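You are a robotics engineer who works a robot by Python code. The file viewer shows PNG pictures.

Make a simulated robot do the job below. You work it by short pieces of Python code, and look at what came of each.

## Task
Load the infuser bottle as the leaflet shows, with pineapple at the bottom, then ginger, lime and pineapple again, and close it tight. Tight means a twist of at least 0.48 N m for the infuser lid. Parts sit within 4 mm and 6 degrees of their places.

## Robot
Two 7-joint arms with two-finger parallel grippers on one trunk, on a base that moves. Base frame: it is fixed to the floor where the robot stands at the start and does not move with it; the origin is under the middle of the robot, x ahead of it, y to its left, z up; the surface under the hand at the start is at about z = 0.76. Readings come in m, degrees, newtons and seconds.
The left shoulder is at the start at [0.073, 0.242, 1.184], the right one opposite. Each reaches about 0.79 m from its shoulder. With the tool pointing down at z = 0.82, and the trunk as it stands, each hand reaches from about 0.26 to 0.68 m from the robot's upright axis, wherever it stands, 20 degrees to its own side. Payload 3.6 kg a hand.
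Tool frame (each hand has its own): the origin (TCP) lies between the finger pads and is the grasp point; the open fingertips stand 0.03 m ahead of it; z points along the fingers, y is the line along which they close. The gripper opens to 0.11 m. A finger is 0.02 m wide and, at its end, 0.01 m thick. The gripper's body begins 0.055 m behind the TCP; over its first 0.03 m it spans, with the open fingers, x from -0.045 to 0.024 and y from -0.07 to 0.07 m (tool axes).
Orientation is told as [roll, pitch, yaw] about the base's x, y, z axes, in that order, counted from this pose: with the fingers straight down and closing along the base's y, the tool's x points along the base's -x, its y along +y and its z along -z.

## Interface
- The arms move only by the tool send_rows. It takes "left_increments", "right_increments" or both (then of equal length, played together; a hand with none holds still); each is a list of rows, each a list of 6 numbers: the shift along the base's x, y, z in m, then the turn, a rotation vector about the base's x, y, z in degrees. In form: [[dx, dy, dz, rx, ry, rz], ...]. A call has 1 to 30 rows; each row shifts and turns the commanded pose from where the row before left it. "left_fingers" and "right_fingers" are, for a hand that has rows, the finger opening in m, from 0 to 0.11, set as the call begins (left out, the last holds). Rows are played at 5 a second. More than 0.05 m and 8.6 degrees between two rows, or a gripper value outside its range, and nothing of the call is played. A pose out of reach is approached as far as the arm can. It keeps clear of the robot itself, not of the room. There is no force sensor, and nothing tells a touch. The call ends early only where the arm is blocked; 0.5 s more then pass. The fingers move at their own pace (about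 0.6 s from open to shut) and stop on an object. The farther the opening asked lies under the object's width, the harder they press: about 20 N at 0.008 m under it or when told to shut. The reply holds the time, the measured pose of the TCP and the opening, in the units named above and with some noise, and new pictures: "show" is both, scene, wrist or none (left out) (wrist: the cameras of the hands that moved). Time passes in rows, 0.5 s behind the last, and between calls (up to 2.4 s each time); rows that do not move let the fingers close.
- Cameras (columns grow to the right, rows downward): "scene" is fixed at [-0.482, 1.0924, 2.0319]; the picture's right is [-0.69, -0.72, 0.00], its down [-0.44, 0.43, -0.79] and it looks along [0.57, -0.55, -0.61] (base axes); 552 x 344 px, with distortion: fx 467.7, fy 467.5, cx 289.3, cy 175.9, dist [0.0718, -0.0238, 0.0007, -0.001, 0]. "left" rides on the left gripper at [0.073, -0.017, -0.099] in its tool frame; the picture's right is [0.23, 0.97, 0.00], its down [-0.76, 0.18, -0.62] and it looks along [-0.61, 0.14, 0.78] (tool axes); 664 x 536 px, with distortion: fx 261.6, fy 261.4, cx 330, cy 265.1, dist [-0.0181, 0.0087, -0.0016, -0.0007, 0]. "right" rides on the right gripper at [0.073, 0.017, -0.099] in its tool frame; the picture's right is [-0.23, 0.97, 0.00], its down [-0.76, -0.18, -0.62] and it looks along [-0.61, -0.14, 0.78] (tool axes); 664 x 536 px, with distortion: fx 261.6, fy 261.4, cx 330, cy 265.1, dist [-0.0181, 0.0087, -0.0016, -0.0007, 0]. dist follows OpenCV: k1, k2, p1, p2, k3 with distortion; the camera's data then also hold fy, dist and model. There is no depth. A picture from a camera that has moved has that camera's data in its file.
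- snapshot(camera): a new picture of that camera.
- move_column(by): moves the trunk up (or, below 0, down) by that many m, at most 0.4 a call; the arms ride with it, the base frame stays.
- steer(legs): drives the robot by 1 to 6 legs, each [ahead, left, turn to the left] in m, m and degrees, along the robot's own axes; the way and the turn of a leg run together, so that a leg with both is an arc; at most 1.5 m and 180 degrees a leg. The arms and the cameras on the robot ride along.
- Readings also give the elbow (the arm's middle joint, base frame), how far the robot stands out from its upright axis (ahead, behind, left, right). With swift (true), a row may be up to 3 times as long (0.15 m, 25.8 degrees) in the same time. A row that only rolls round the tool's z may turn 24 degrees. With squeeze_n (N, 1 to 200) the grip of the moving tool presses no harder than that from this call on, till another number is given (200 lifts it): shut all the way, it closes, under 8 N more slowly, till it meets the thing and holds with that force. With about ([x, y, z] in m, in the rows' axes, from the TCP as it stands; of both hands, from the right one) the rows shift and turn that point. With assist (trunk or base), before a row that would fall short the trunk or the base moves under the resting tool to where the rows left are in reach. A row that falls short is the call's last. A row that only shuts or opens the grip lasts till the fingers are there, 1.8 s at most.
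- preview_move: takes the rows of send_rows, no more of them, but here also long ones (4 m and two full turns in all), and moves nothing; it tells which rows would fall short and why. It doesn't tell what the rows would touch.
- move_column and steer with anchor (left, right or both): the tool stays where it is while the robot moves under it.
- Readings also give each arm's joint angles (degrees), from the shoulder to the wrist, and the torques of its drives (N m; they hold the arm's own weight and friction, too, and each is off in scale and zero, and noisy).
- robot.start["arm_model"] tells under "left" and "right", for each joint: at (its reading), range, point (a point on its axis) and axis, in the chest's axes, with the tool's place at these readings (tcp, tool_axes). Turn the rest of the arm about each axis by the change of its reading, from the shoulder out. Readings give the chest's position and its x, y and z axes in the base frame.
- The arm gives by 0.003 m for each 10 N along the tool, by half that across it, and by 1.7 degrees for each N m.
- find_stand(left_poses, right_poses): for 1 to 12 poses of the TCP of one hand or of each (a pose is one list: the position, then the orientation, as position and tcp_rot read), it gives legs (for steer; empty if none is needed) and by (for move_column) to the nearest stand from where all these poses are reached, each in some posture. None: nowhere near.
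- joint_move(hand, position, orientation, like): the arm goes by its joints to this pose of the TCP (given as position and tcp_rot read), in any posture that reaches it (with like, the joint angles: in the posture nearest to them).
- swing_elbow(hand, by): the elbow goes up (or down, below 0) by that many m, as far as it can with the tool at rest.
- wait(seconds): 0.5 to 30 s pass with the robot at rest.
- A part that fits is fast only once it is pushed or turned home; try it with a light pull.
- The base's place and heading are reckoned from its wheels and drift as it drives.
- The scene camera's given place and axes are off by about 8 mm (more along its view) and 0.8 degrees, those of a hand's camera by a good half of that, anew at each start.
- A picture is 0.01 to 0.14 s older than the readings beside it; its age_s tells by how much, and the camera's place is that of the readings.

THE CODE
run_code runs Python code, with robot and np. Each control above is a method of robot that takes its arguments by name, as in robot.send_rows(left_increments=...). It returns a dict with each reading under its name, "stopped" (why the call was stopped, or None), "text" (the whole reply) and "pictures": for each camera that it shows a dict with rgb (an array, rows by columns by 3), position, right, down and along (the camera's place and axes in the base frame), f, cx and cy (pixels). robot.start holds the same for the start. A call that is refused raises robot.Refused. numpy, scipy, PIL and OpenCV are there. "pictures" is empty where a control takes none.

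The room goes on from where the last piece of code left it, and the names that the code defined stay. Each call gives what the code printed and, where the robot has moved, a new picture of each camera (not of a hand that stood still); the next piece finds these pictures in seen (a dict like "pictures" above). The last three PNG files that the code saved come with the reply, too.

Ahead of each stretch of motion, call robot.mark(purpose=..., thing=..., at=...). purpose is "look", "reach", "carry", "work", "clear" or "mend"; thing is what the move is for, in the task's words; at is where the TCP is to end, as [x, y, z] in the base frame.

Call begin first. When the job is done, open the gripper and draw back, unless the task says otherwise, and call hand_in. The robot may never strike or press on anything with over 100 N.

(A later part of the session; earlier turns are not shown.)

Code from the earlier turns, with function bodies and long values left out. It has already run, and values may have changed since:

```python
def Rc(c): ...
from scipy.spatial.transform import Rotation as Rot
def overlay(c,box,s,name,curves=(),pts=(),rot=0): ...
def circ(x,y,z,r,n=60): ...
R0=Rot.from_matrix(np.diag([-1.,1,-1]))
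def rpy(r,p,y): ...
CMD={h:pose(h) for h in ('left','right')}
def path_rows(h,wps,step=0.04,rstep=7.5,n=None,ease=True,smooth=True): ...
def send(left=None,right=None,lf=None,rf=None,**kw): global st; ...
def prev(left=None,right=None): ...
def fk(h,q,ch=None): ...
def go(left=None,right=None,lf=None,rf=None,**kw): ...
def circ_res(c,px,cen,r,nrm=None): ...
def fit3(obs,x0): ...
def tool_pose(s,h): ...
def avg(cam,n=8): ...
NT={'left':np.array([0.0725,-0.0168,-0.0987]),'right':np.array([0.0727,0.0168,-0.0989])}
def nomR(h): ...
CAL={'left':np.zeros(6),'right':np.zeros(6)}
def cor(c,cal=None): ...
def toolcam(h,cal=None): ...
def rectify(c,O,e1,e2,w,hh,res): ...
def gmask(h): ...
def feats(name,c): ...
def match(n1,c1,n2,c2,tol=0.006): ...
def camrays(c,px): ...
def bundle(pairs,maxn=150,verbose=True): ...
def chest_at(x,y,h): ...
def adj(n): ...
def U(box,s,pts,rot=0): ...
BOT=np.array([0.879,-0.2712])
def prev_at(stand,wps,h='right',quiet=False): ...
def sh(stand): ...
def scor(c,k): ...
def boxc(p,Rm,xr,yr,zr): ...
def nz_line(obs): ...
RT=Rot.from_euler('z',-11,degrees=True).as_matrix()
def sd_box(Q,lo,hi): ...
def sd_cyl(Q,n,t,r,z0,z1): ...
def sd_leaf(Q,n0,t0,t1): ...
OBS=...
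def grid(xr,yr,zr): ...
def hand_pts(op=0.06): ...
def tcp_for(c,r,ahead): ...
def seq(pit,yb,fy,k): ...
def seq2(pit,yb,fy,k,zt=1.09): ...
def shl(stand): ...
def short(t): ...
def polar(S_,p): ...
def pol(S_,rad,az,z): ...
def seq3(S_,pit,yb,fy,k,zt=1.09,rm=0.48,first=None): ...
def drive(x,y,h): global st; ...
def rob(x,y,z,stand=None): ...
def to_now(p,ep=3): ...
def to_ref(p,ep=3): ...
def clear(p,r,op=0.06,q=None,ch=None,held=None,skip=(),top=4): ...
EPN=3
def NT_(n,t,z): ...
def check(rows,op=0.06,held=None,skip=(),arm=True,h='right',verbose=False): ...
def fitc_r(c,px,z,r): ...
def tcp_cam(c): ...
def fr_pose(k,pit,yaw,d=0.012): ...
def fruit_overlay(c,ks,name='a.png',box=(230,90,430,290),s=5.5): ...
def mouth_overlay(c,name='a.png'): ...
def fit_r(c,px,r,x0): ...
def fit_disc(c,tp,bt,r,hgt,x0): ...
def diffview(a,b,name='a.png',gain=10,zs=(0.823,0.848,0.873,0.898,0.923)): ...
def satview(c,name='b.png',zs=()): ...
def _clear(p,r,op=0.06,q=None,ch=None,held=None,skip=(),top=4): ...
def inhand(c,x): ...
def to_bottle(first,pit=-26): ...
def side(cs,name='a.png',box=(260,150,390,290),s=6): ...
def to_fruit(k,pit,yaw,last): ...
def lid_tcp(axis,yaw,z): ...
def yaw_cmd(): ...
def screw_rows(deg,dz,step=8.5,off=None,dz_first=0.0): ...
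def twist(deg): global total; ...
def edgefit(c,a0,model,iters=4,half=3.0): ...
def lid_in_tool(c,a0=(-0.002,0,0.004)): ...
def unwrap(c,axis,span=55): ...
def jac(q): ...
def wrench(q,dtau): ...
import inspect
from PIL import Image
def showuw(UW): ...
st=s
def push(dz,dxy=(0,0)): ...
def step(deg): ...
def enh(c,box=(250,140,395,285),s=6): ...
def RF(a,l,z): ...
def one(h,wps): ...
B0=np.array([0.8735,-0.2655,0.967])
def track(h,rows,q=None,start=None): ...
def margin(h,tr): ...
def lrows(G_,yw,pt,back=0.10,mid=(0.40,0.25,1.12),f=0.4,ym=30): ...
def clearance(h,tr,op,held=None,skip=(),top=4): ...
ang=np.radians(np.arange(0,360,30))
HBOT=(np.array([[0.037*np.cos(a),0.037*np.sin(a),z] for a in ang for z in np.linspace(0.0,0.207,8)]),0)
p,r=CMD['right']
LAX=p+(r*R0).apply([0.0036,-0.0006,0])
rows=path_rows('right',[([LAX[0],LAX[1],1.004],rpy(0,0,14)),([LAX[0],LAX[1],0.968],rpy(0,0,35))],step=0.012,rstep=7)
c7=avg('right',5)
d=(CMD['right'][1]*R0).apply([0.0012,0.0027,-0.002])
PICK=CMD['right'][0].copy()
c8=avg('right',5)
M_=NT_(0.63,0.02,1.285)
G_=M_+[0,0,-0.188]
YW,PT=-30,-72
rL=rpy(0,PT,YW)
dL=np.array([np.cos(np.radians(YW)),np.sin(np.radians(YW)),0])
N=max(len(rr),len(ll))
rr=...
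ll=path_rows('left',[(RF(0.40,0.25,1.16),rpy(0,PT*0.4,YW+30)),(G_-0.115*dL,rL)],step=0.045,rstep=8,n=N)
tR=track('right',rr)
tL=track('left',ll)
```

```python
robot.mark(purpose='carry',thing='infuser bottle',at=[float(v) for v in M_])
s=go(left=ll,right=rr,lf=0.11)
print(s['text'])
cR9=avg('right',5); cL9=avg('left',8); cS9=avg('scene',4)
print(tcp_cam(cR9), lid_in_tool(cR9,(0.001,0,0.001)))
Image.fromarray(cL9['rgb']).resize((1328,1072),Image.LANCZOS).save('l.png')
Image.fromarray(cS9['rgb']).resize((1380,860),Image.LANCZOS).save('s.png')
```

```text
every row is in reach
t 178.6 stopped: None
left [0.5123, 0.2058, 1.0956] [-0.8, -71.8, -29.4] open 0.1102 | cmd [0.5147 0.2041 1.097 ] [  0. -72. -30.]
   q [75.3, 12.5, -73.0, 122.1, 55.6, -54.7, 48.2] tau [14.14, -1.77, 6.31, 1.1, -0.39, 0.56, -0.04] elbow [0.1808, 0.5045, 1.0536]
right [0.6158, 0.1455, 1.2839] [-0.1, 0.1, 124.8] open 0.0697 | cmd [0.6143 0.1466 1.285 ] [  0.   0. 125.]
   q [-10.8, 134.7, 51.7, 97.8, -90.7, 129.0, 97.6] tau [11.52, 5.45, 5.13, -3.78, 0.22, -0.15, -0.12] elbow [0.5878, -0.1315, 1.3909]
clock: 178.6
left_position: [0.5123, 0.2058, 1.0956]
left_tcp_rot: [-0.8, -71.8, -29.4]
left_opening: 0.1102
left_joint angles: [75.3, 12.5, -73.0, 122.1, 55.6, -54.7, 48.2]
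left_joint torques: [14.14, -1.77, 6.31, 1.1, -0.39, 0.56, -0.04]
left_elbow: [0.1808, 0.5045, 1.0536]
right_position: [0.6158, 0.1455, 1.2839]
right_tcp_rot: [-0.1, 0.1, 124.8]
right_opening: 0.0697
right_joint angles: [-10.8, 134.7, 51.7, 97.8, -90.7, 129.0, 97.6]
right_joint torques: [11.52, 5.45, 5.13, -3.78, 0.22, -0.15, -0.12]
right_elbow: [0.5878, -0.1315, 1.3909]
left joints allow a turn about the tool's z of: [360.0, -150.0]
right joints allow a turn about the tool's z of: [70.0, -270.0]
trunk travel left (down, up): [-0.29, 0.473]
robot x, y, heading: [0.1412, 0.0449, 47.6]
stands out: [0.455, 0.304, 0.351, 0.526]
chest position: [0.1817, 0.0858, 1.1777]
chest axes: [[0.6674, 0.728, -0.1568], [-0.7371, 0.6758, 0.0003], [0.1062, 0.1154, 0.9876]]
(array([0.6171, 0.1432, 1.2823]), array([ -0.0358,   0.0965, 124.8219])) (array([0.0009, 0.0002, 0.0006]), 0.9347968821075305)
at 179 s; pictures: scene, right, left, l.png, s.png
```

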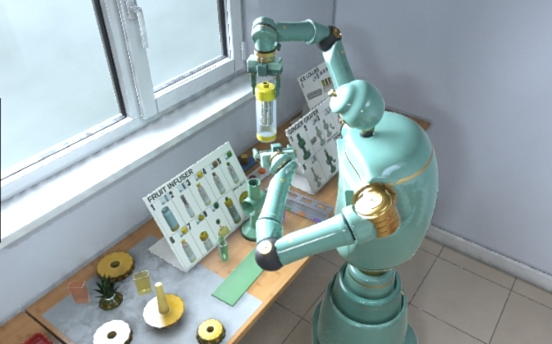

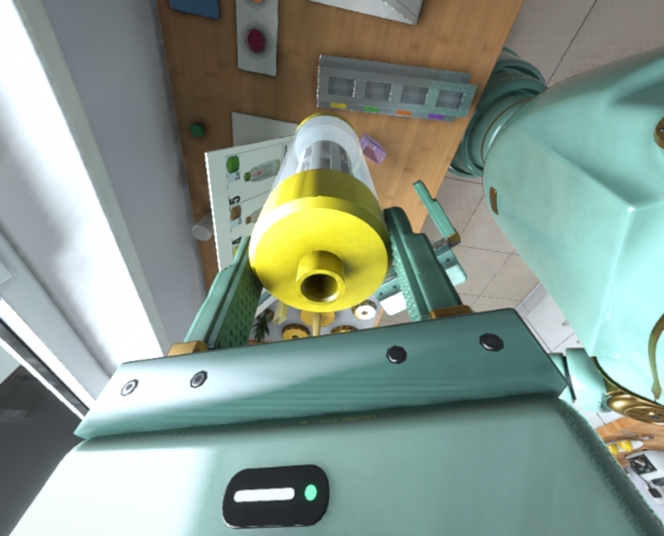

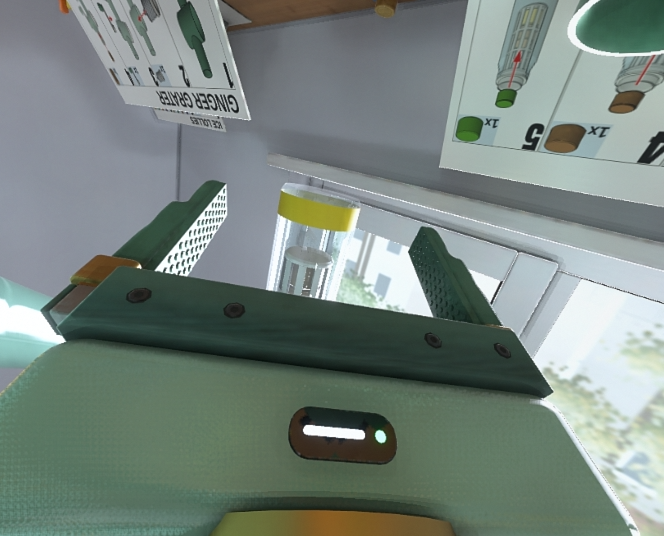

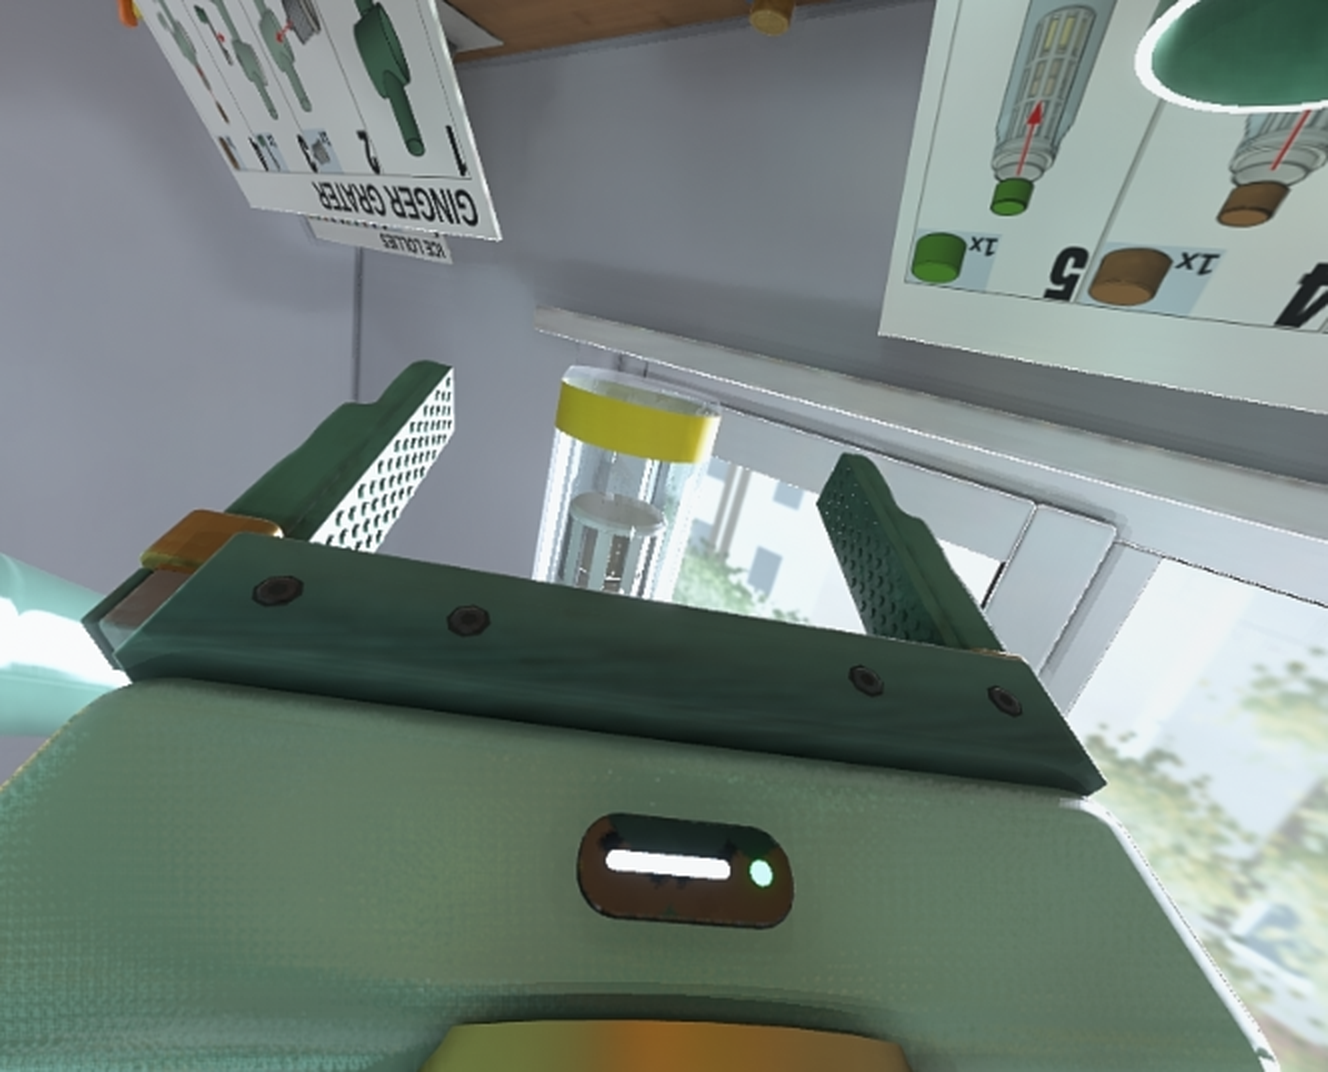

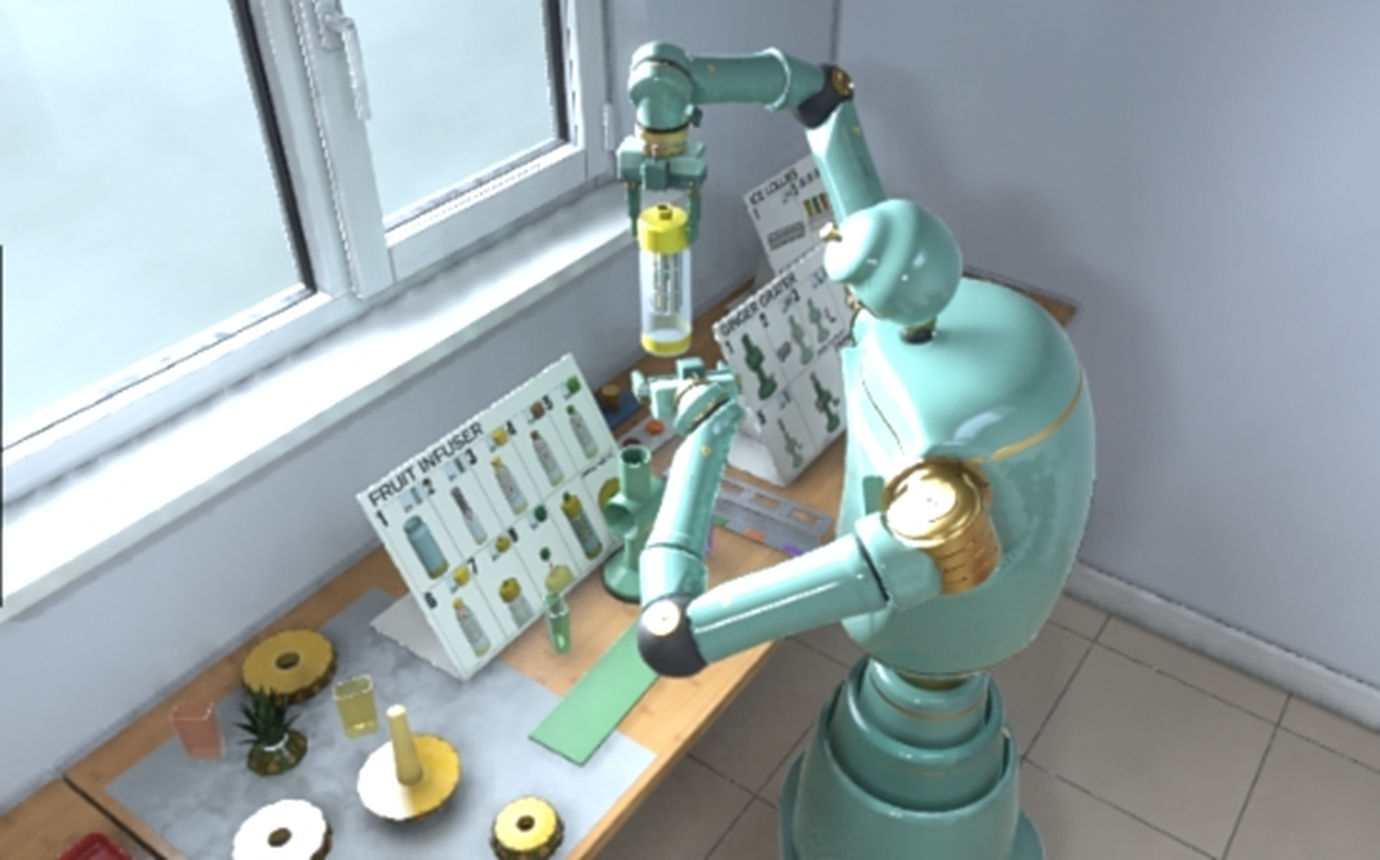

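```python
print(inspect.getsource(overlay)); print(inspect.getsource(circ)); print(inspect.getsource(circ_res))
cl=cor(cL9); box=(255,165,385,305)
ax=np.array([0.6160,0.1440])
cur=[circ([ax[0],ax[1],z],0.036) for z in (1.076,1.08,1.10,1.12)]
overlay(cl,box,8,'a.png',curves=cur,rot=180)
Image.fromarray(cL9['rgb']).crop(box).resize((1040,1120),Image.LANCZOS).rotate(180).save('b.png')
Image.fromarray(cS9['rgb']).crop((240,60,300,160)).resize((720,1200),Image.LANCZOS).save('c.png')
```

```text
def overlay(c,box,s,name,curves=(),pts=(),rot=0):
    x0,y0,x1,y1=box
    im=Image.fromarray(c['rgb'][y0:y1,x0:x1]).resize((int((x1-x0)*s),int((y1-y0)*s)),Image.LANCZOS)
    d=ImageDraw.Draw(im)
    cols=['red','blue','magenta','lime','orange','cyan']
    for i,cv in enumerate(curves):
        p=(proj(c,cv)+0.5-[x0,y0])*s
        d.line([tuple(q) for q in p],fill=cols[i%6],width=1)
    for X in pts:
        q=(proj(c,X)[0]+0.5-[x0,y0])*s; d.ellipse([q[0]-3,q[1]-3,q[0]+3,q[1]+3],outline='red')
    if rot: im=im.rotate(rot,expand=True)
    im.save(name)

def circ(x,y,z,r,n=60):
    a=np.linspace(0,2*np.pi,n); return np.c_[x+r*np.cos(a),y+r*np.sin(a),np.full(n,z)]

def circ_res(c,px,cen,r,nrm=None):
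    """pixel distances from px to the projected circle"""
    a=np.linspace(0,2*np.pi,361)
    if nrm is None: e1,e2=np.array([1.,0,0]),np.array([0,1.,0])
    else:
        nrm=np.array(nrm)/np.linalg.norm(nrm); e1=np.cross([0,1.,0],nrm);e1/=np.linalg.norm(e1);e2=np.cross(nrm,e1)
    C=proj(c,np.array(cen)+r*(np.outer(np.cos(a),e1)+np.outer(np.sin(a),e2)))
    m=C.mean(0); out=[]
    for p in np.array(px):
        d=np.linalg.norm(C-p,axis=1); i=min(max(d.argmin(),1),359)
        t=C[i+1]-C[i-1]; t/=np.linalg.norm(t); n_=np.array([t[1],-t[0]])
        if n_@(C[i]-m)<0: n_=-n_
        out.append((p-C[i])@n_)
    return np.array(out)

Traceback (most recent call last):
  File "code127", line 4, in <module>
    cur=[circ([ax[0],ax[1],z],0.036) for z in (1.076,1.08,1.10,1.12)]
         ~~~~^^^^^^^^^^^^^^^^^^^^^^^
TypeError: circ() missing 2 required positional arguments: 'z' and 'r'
at 179 s; pictures: none, as the robot has not moved
```

```python
cur=[circ(ax[0],ax[1],z,0.036) for z in (1.076,1.08,1.10,1.12)]
overlay(cl,box,8,'a.png',curves=cur,rot=180)
Image.fromarray(cL9['rgb']).crop(box).resize((1040,1120),Image.LANCZOS).rotate(180).save('b.png')
Image.fromarray(cS9['rgb']).crop((240,60,300,160)).resize((720,1200),Image.LANCZOS).save('c.png')
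print(CAL)
```

```text
{'left': array([ 0.0034,  0.004 , -0.0026,  0.0023, -0.003 , -0.0022]), 'right': array([ 0.0039, -0.0066, -0.0015, -0.0056,  0.0043, -0.0032])}
at 179 s; pictures: a.png, b.png, c.png
```

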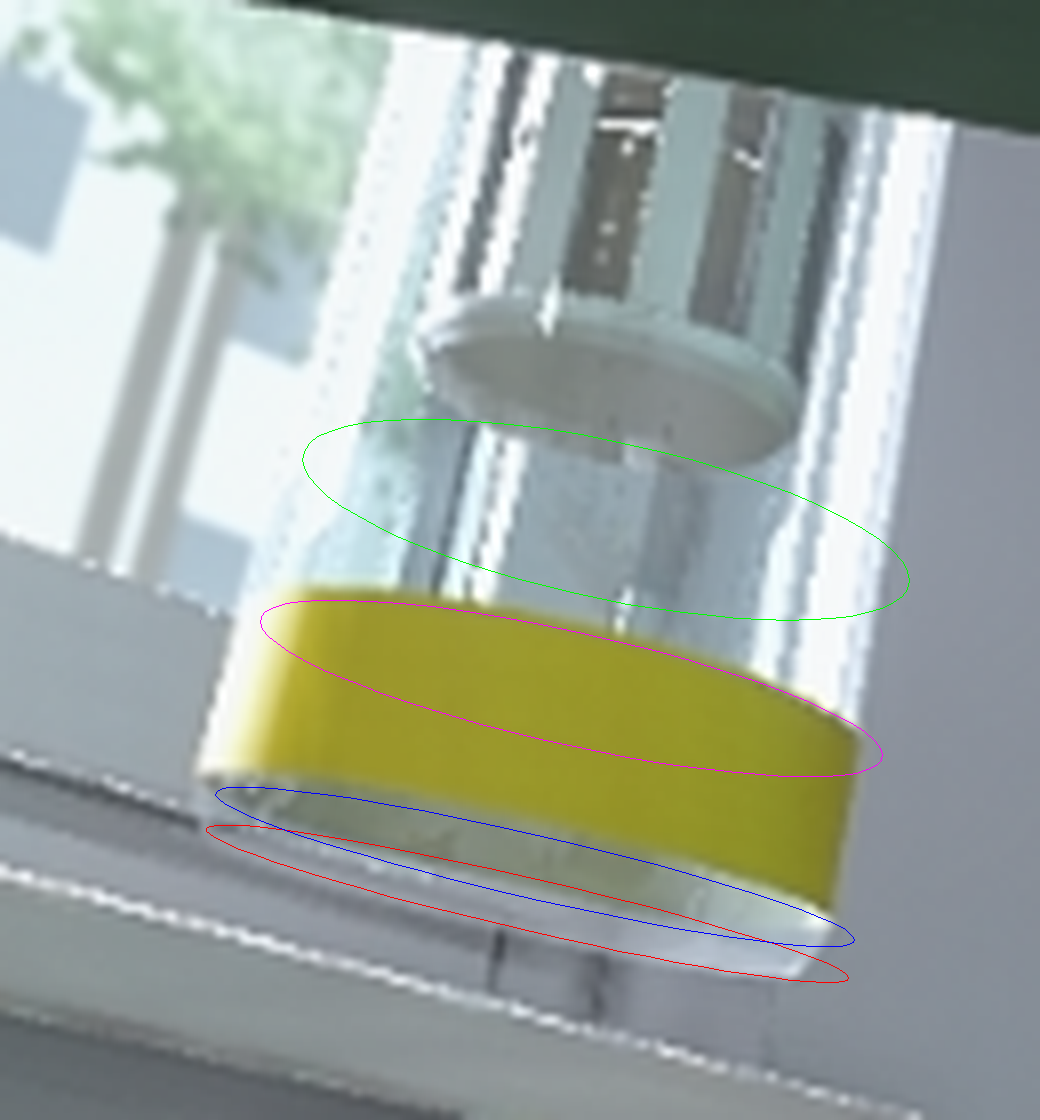

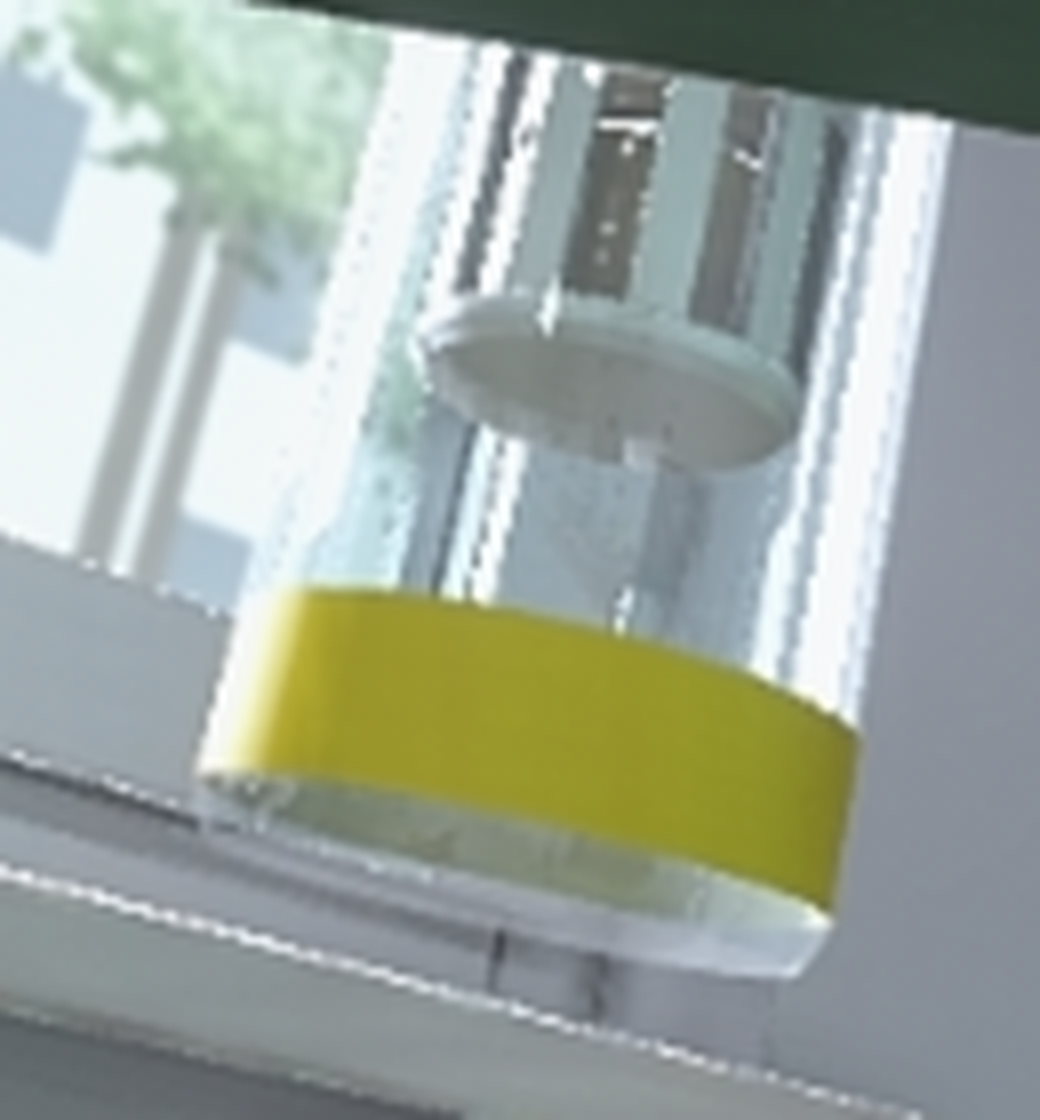

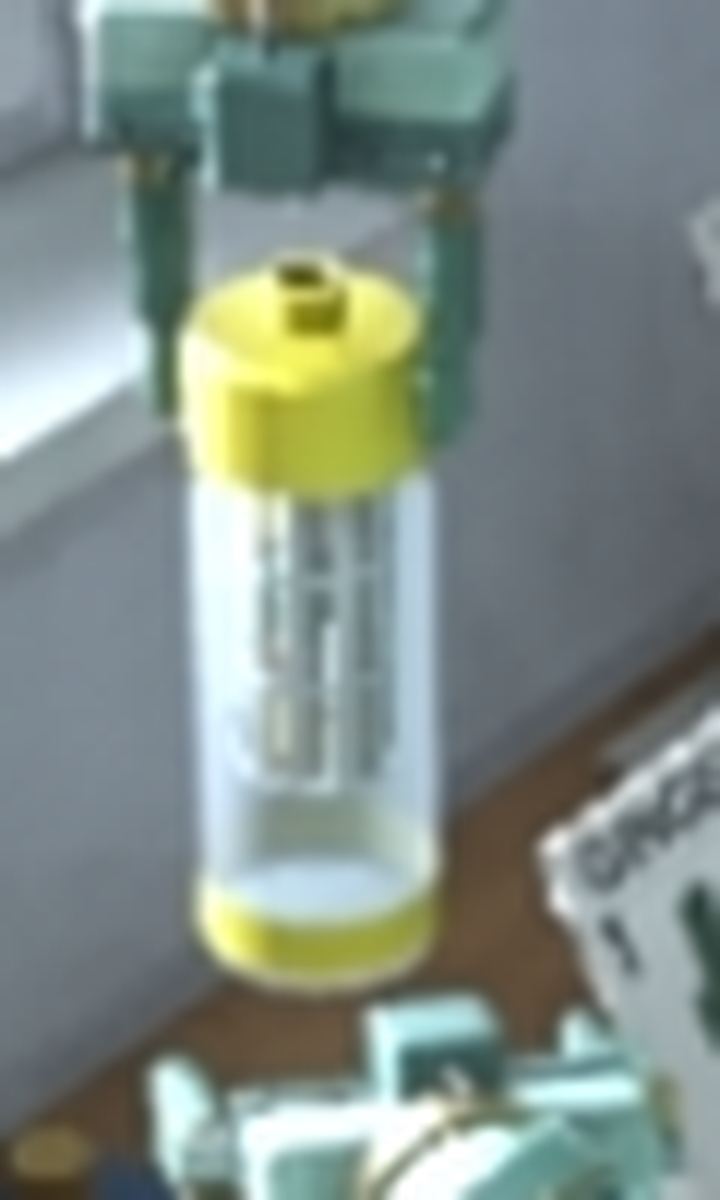

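```python
def tcp_camh(c,h):
    M=Rc(c)@nomR(h).T; return c['position']-M@NT[h],Rot.from_matrix(M)*R0.inv()
pL,rLm=tcp_camh(cL9,'left'); print(pL,rLm.as_euler('xyz',degrees=True),(rLm*CMD['left'][1].inv()).as_rotvec(degrees=True))
GB=np.array([0.6172,0.1461,1.0895]); zt=(rL*R0).apply([0,0,1.])
tgt=CMD['left'][0]+(GB-0.011*zt-pL); print(tgt)
robot.mark(purpose='reach',thing='infuser bottle',at=[float(v) for v in tgt])
rows=path_rows('left',[(tgt,rL)],step=0.028); print(len(rows))
print(clearance('left',track('left',rows),0.11))
s=go(left=rows)
cL10=avg('left',6); cR10=avg('right',4)
pL,rLm=tcp_camh(cL10,'left'); print(pL)
cl=cor(cL10); box=(180,120,480,330)
overlay(cl,box,4,'a.png',curves=[circ(GB[0],GB[1],z,0.036) for z in (1.076,1.082,1.101)],rot=180)
Image.fromarray(cR10['rgb']).crop((250,80,440,240)).resize((1140,960),Image.LANCZOS).rotate(180).save('b.png')
```

```text
[0.5136 0.2062 1.0933] [ -0.9444 -71.7232 -29.276 ] [-0.1187  0.386  -0.1734]
[0.6092 0.1493 1.0966]
5
[(0.064, ('cam', 'grater'), 3), (0.094, ('body', 'grater'), 0), (0.094, ('fing', 'grater'), 0), (0.108, ('flange', 'grater'), 2)]
every row is in reach
t 180.3 stopped: None
left [0.6084, 0.1482, 1.096] [-0.8, -71.8, -29.4] open 0.1102 | cmd [0.6092 0.1493 1.0966] [ -0. -72. -30.]
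   q [76.3, -6.2, -75.3, 97.7, 53.0, -48.6, 41.8] tau [14.09, -3.32, 6.76, 1.97, -0.37, 0.64, -0.01] elbow [0.2521, 0.4322, 1.0745]
[0.6085 0.1479 1.0942]
at 180 s; pictures: scene, left, a.png, b.png
```

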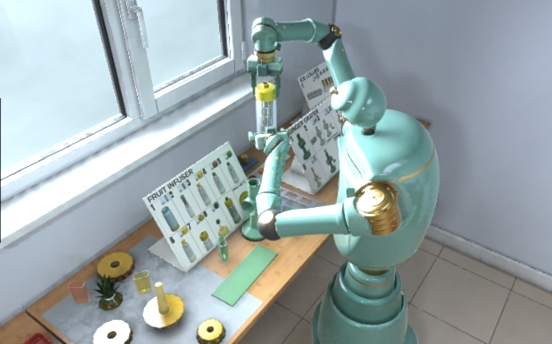

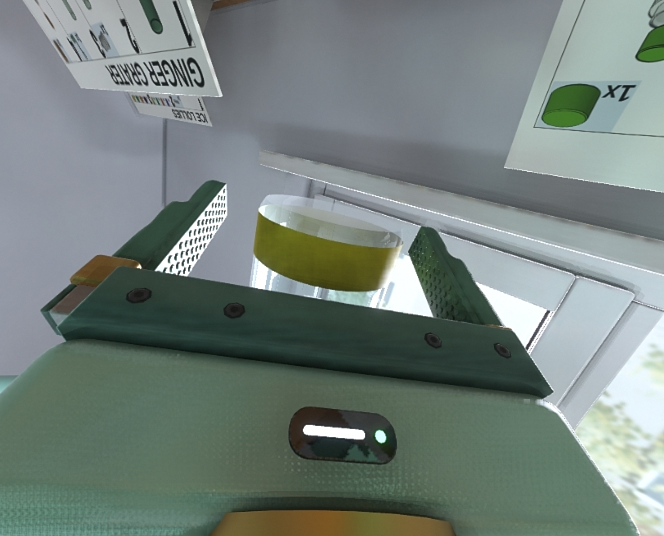

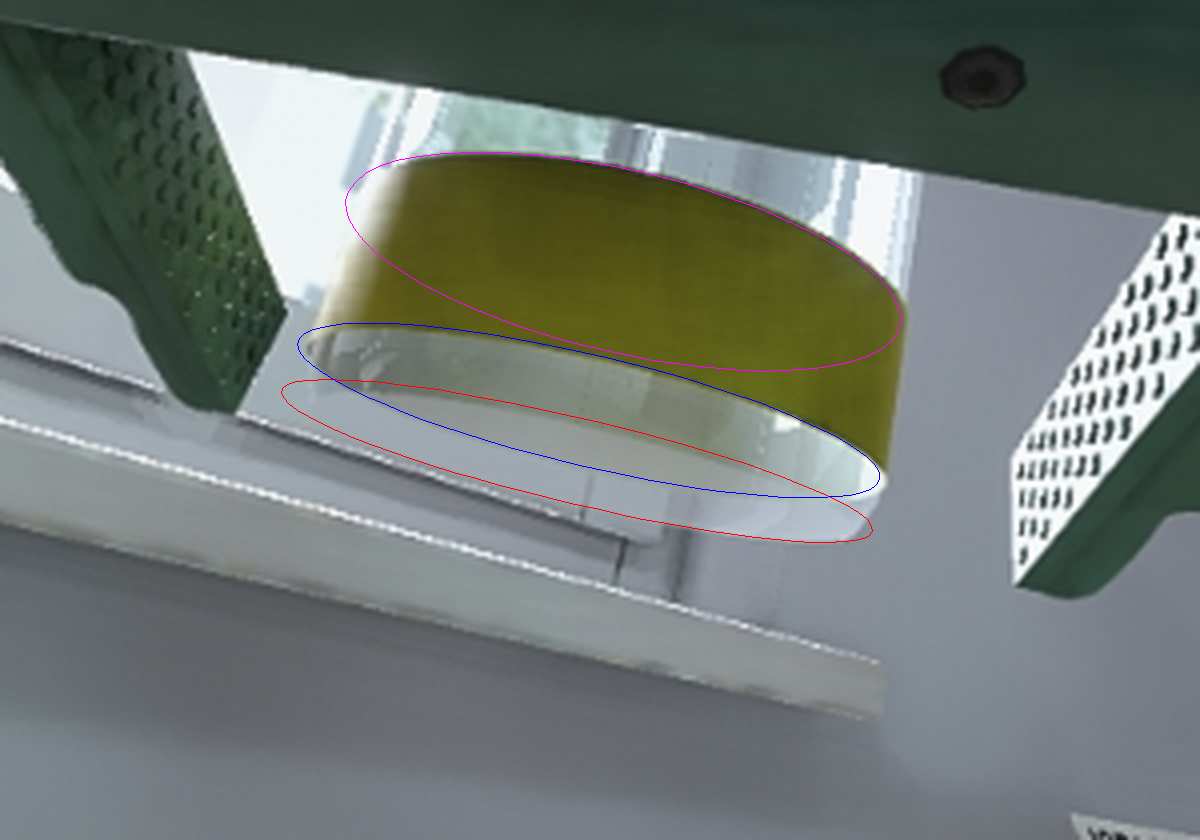

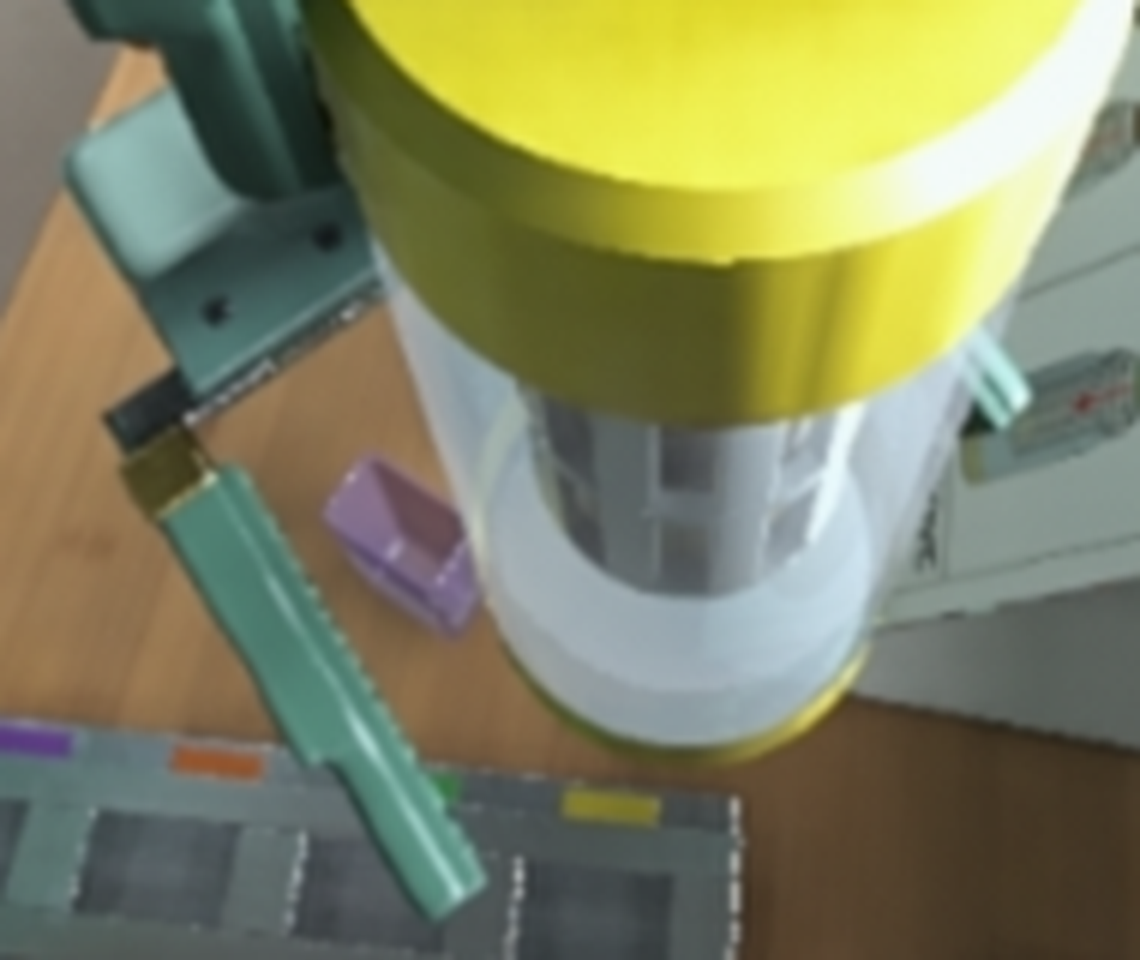

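```python
robot.mark(purpose='work',thing='infuser lid',at=[float(v) for v in CMD['right'][0]])
s=send(left=[[0.0009,0.0016,0,0,0,0],[0.]*6,[0.]*6,[0.]*6],lf=0.063)
print(s['text'])
cL11=avg('left',4); cR11=avg('right',4)
print(tcp_cam(cR11), lid_in_tool(cR11,(0.001,0,0.001)))
side([cL10,cL11],box=(180,140,480,330),s=3)
side([cR10,cR11],name='b.png',box=(250,80,440,240),s=5)
```

```text
t 181.4 stopped: None
left [0.6088, 0.1498, 1.0969] [0.4, -71.8, -30.5] open 0.0706 | cmd [0.6101 0.1509 1.0966] [ -0. -72. -30.]
   q [76.5, -6.0, -75.4, 97.7, 53.1, -48.4, 41.4] tau [15.08, -3.23, 6.56, 1.94, -0.24, 0.62, -0.04] elbow [0.2556, 0.4354, 1.073]
clock: 181.4
left_position: [0.6088, 0.1498, 1.0969]
left_tcp_rot: [0.4, -71.8, -30.5]
left_opening: 0.0706
left_joint angles: [76.5, -6.0, -75.4, 97.7, 53.1, -48.4, 41.4]
left_joint torques: [15.08, -3.23, 6.56, 1.94, -0.24, 0.62, -0.04]
left_elbow: [0.2556, 0.4354, 1.073]
right_position: [0.616, 0.1467, 1.2845]
right_tcp_rot: [0.0, -0.1, 124.9]
right_opening: 0.0697
right_joint angles: [-12.2, 134.1, 52.0, 98.9, -90.5, 127.4, 99.2]
right_joint torques: [11.43, 6.19, 5.18, -4.14, 0.05, -0.15, -0.12]
right_elbow: [0.5895, -0.1328, 1.395]
left joints allow a turn about the tool's z of: [360.0, -110.0]
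trunk travel left (down, up): [-0.298, 0.465]
robot x, y, heading: [0.1412, 0.0449, 47.6]
stands out: [0.454, 0.304, 0.3, 0.529]
chest position: [0.1795, 0.0853, 1.1849]
chest axes: [[0.6681, 0.7289, -0.1495], [-0.7371, 0.6758, 0.0003], [0.1012, 0.11, 0.9888]]
(array([0.6157, 0.1452, 1.2829]), array([  0.0098,  -0.0486, 124.8333])) (array([0.001 , 0.0002, 0.0005]), 0.958249017627436)
at 181 s; pictures: scene, left, a.png, b.png
```

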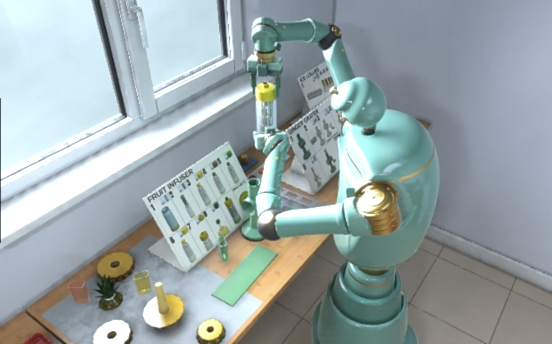

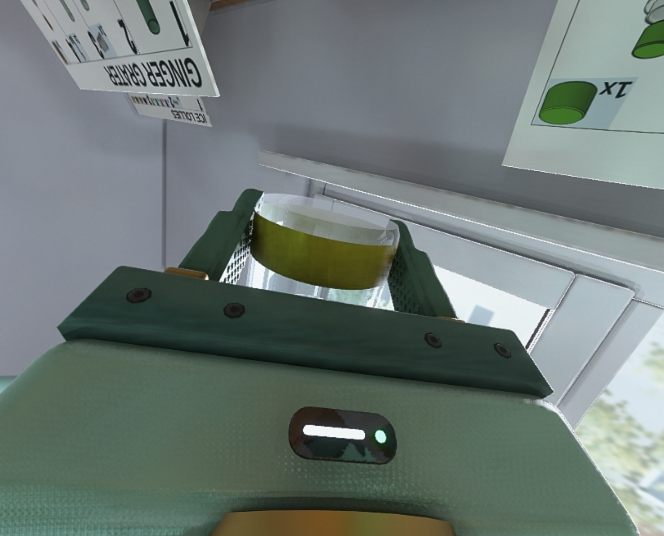

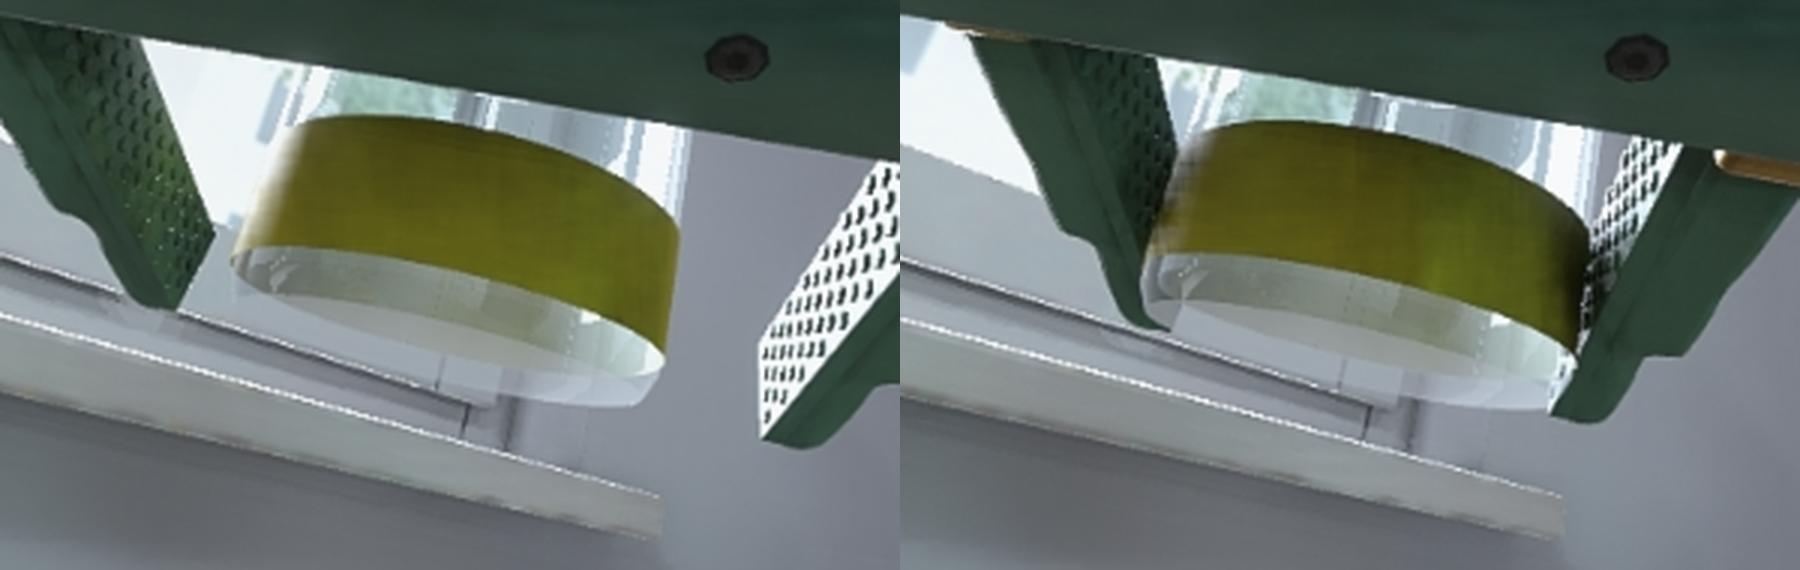

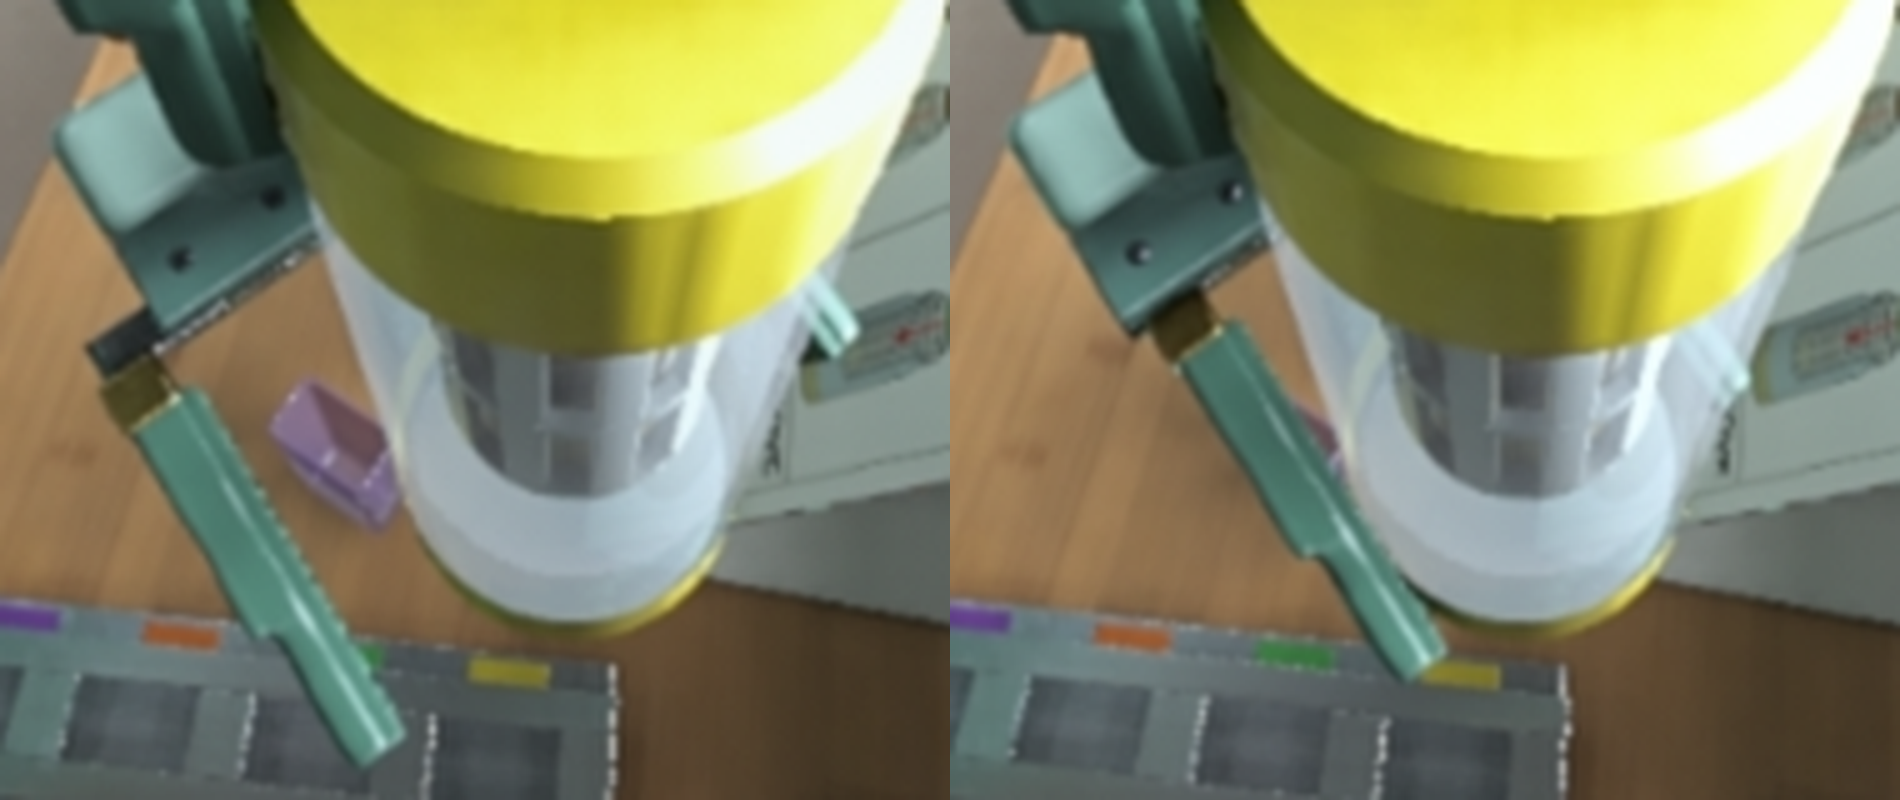

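```python
OFF=np.array([0.0005,0,0]); TL0=np.array(st['left_joint torques']); TR0=np.array(st['right_joint torques'])
PL=[cL11]; PR=[cR11]; ROT0=rpy(*st['left_tcp_rot'])
def step2(deg):
    lag,t7=twist(deg)
    print('   left tau',(np.array(st['left_joint torques'])-TL0).round(2),'left turn',(rpy(*st['left_tcp_rot'])*ROT0.inv()).as_rotvec(degrees=True).round(2),st['left_opening'])
    PR.append(avg('right',4)); PL.append(avg('left',4)); print('   cam yaw lag',round(tcp_cam(PR[-1])[1][2]-yaw_cmd(),2),lid_in_tool(PR[-1],(0.001,0,0.001)))
    return lag,t7
for i in range(3):
    lag,t7=step2(8.4)
    if t7>0.66 or st['stopped']: break
side(PR,name='b.png',box=(285,105,365,185),s=5)
side(PL,name='a.png',box=(230,180,420,310),s=2)
```

```text
total 825 lag 2.00 t7 1.01 q7 105.3 pos [0.6151, 0.1477, 1.2833] cmdz 1.2849 open 0.0694 tau [10.74, 5.69, 4.63, -4.11, 0.09, 0.27, 1.01] None
   left tau [-0.63 -0.59  0.42 -0.66 -0.44 -0.4   0.18] left turn [-0.47 -0.07 -1.64] 0.0709
   cam yaw lag 1.94 (array([-0.0003,  0.0001,  0.0008]), 0.6767192903328273)
at 182 s; pictures: scene, right, b.png, a.png
```

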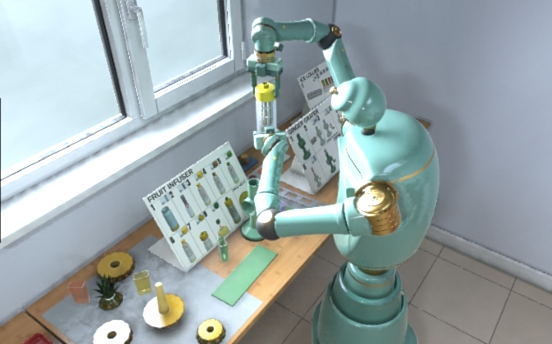

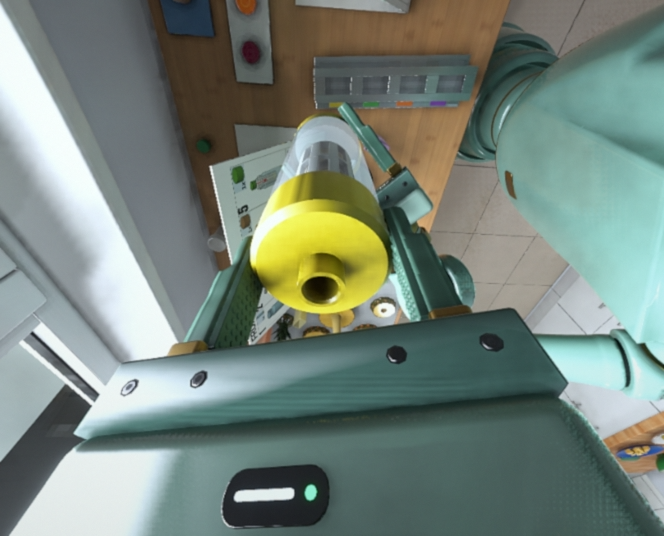

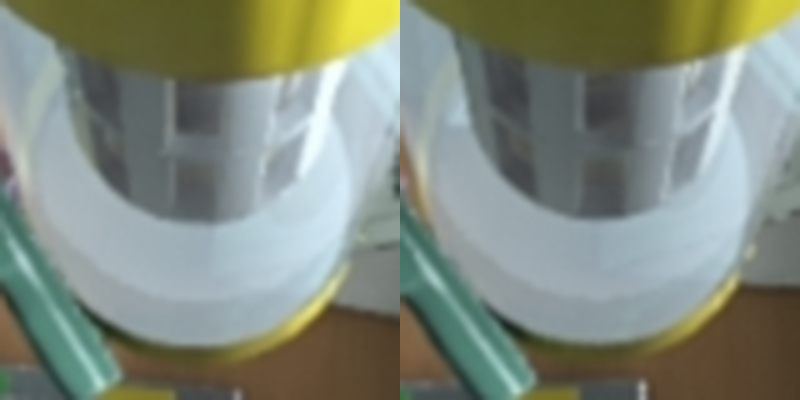

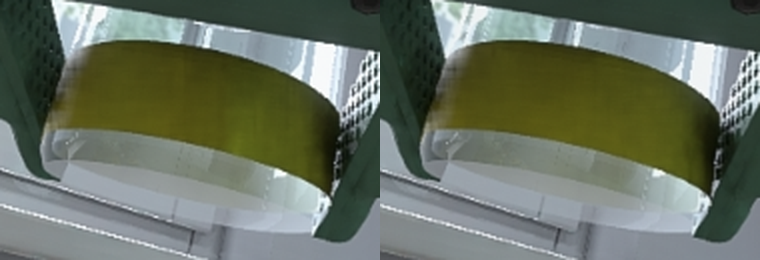

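```python
HOME=to_now([BOT[0],BOT[1],0.9664],EPN); print(HOME,PICK)
HOME=np.array([0.8765,-0.2655,0.9664])
pL0=CMD['left'][0]
rr=path_rows('right',[(NT_(0.755,-0.19,1.26),rpy(0,0,85)),(NT_(0.79,-0.36,1.14),rpy(0,0,60)),(HOME+[0,0,0.06],rpy(0,0,50)),(HOME+[0,0,0.02],rpy(0,0,50))],step=0.035,rstep=7)
ll=path_rows('left',[(pL0-0.10*dL+[0,0,0.005],rL),(RF(0.385,0.22,1.15),rpy(0,-40,-2))],step=0.03,rstep=7)
print(len(rr),len(ll))
Z=[0.]*6
ll=[Z,Z]+ll; rr=[Z,Z,Z,Z]+rr
tR=track('right',rr); tL=track('left',ll)
print(clearance('right',tR,0.07,held=HBOT,skip=('bottle',('held','table')),top=5),tR[-1][2].round(0))
print(clearance('left',tL,0.11,top=3),tL[-1][2].round(0))
for a,b in list(zip(tR,tL))[:8]: print(((b[1]*R0).inv().apply(a[0]-[0,0,0.195]-b[0])).round(3),end=' ')
prev(ll,rr)
```

```text
[ 0.8835 -0.2613  0.9664] [ 0.8739 -0.2651  0.9664]
20 18
[(0.054, ('held', 'grleaf'), 8), (0.065, ('body', 'sill'), 22), (0.066, ('fing', 'lolleaf'), 23), (0.069, ('body', 'wall'), 21), (0.069, ('held', 'lolleaf'), 21)] [  56.  101.  -62.   62. -106.   97.  110.]
[(0.063, ('cam', 'grater'), 2), (0.087, ('fing', 'grater'), 6), (0.097, ('body', 'grater'), 4)] [129.  80. -94. 139. 126. -75.  33.]
[ 0.005 -0.002  0.008] [ 0.005 -0.002  0.008] [ 0.    -0.001  0.023] [-0.008  0.     0.052] [-0.021 -0.004  0.1  ] [-0.039 -0.014  0.162] [-0.064 -0.033  0.219] [-0.09  -0.058  0.273] left hand would fall short: row 13, 14, 15, 16 (row 13: joint 4 at its end (1 is at the shoulder); short by 0.025 m and 3.0 degrees; another posture of the arm reaches the last pose; with assist the robot looks for a place from which the rows are in reach)
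at 182 s; pictures: scene
```

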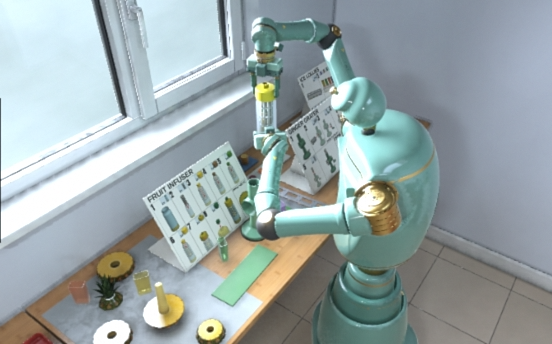

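```python
HOME=np.array([0.879,-0.264,0.9664])
rr=[Z]*4+path_rows('right',[(NT_(0.755,-0.19,1.26),rpy(0,0,85)),(NT_(0.79,-0.36,1.14),rpy(0,0,60)),(HOME+[0,0,0.06],rpy(0,0,50)),(HOME+[0,0,0.02],rpy(0,0,50))],step=0.035,rstep=7)
ll=[Z]*2+path_rows('left',[(pL0-0.10*dL+[0,0,0.005],rL),(RF(0.47,0.17,1.16),rpy(0,-50,-12))],step=0.03,rstep=7)
tL=track('left',ll); print(clearance('left',tL,0.11,top=3),tL[-1][2].round(0))
robot.mark(purpose='carry',thing='infuser bottle',at=[float(v) for v in HOME])
s=go(left=ll,right=rr,lf=0.11)
cR12=avg('right',5); print(tcp_cam(cR12), lid_in_tool(cR12,(0.001,0,0.001)))
side([c8,cR12],box=(250,90,410,330),s=4)
```

```text
[(0.064, ('cam', 'grater'), 0), (0.089, ('fing', 'grater'), 6), (0.097, ('body', 'grater'), 4)] [ 91.  64. -60. 122. 120. -72.  19.]
every row is in reach
t 188.1 stopped: None
left [0.3329, 0.5071, 1.1597] [-0.3, -49.9, -11.7] open 0.1095 | cmd [0.3325 0.5066 1.16  ] [  0. -50. -12.]
   q [92.0, 64.8, -61.9, 122.5, 120.2, -70.7, 18.9] tau [12.3, 0.28, 6.28, -1.68, -0.03, 0.65, -0.03] elbow [-0.0791, 0.5662, 1.1772]
right [0.8801, -0.2643, 0.9879] [0.1, 0.1, 50.2] open 0.0691 | cmd [ 0.879  -0.264   0.9864] [ 0.  0. 50.]
   q [59.0, 99.4, -62.9, 60.7, -109.5, 99.5, 108.8] tau [5.55, 13.56, 6.15, -0.09, 0.14, -0.08, -0.09] elbow [0.5964, -0.283, 1.2095]
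(array([ 0.8795, -0.2654,  0.9867]), array([ 0.0728,  0.2457, 50.1754])) (array([-0.0002,  0.0001,  0.001 ]), 0.7762593240809623)
at 188 s; pictures: scene, right, left, a.png
```

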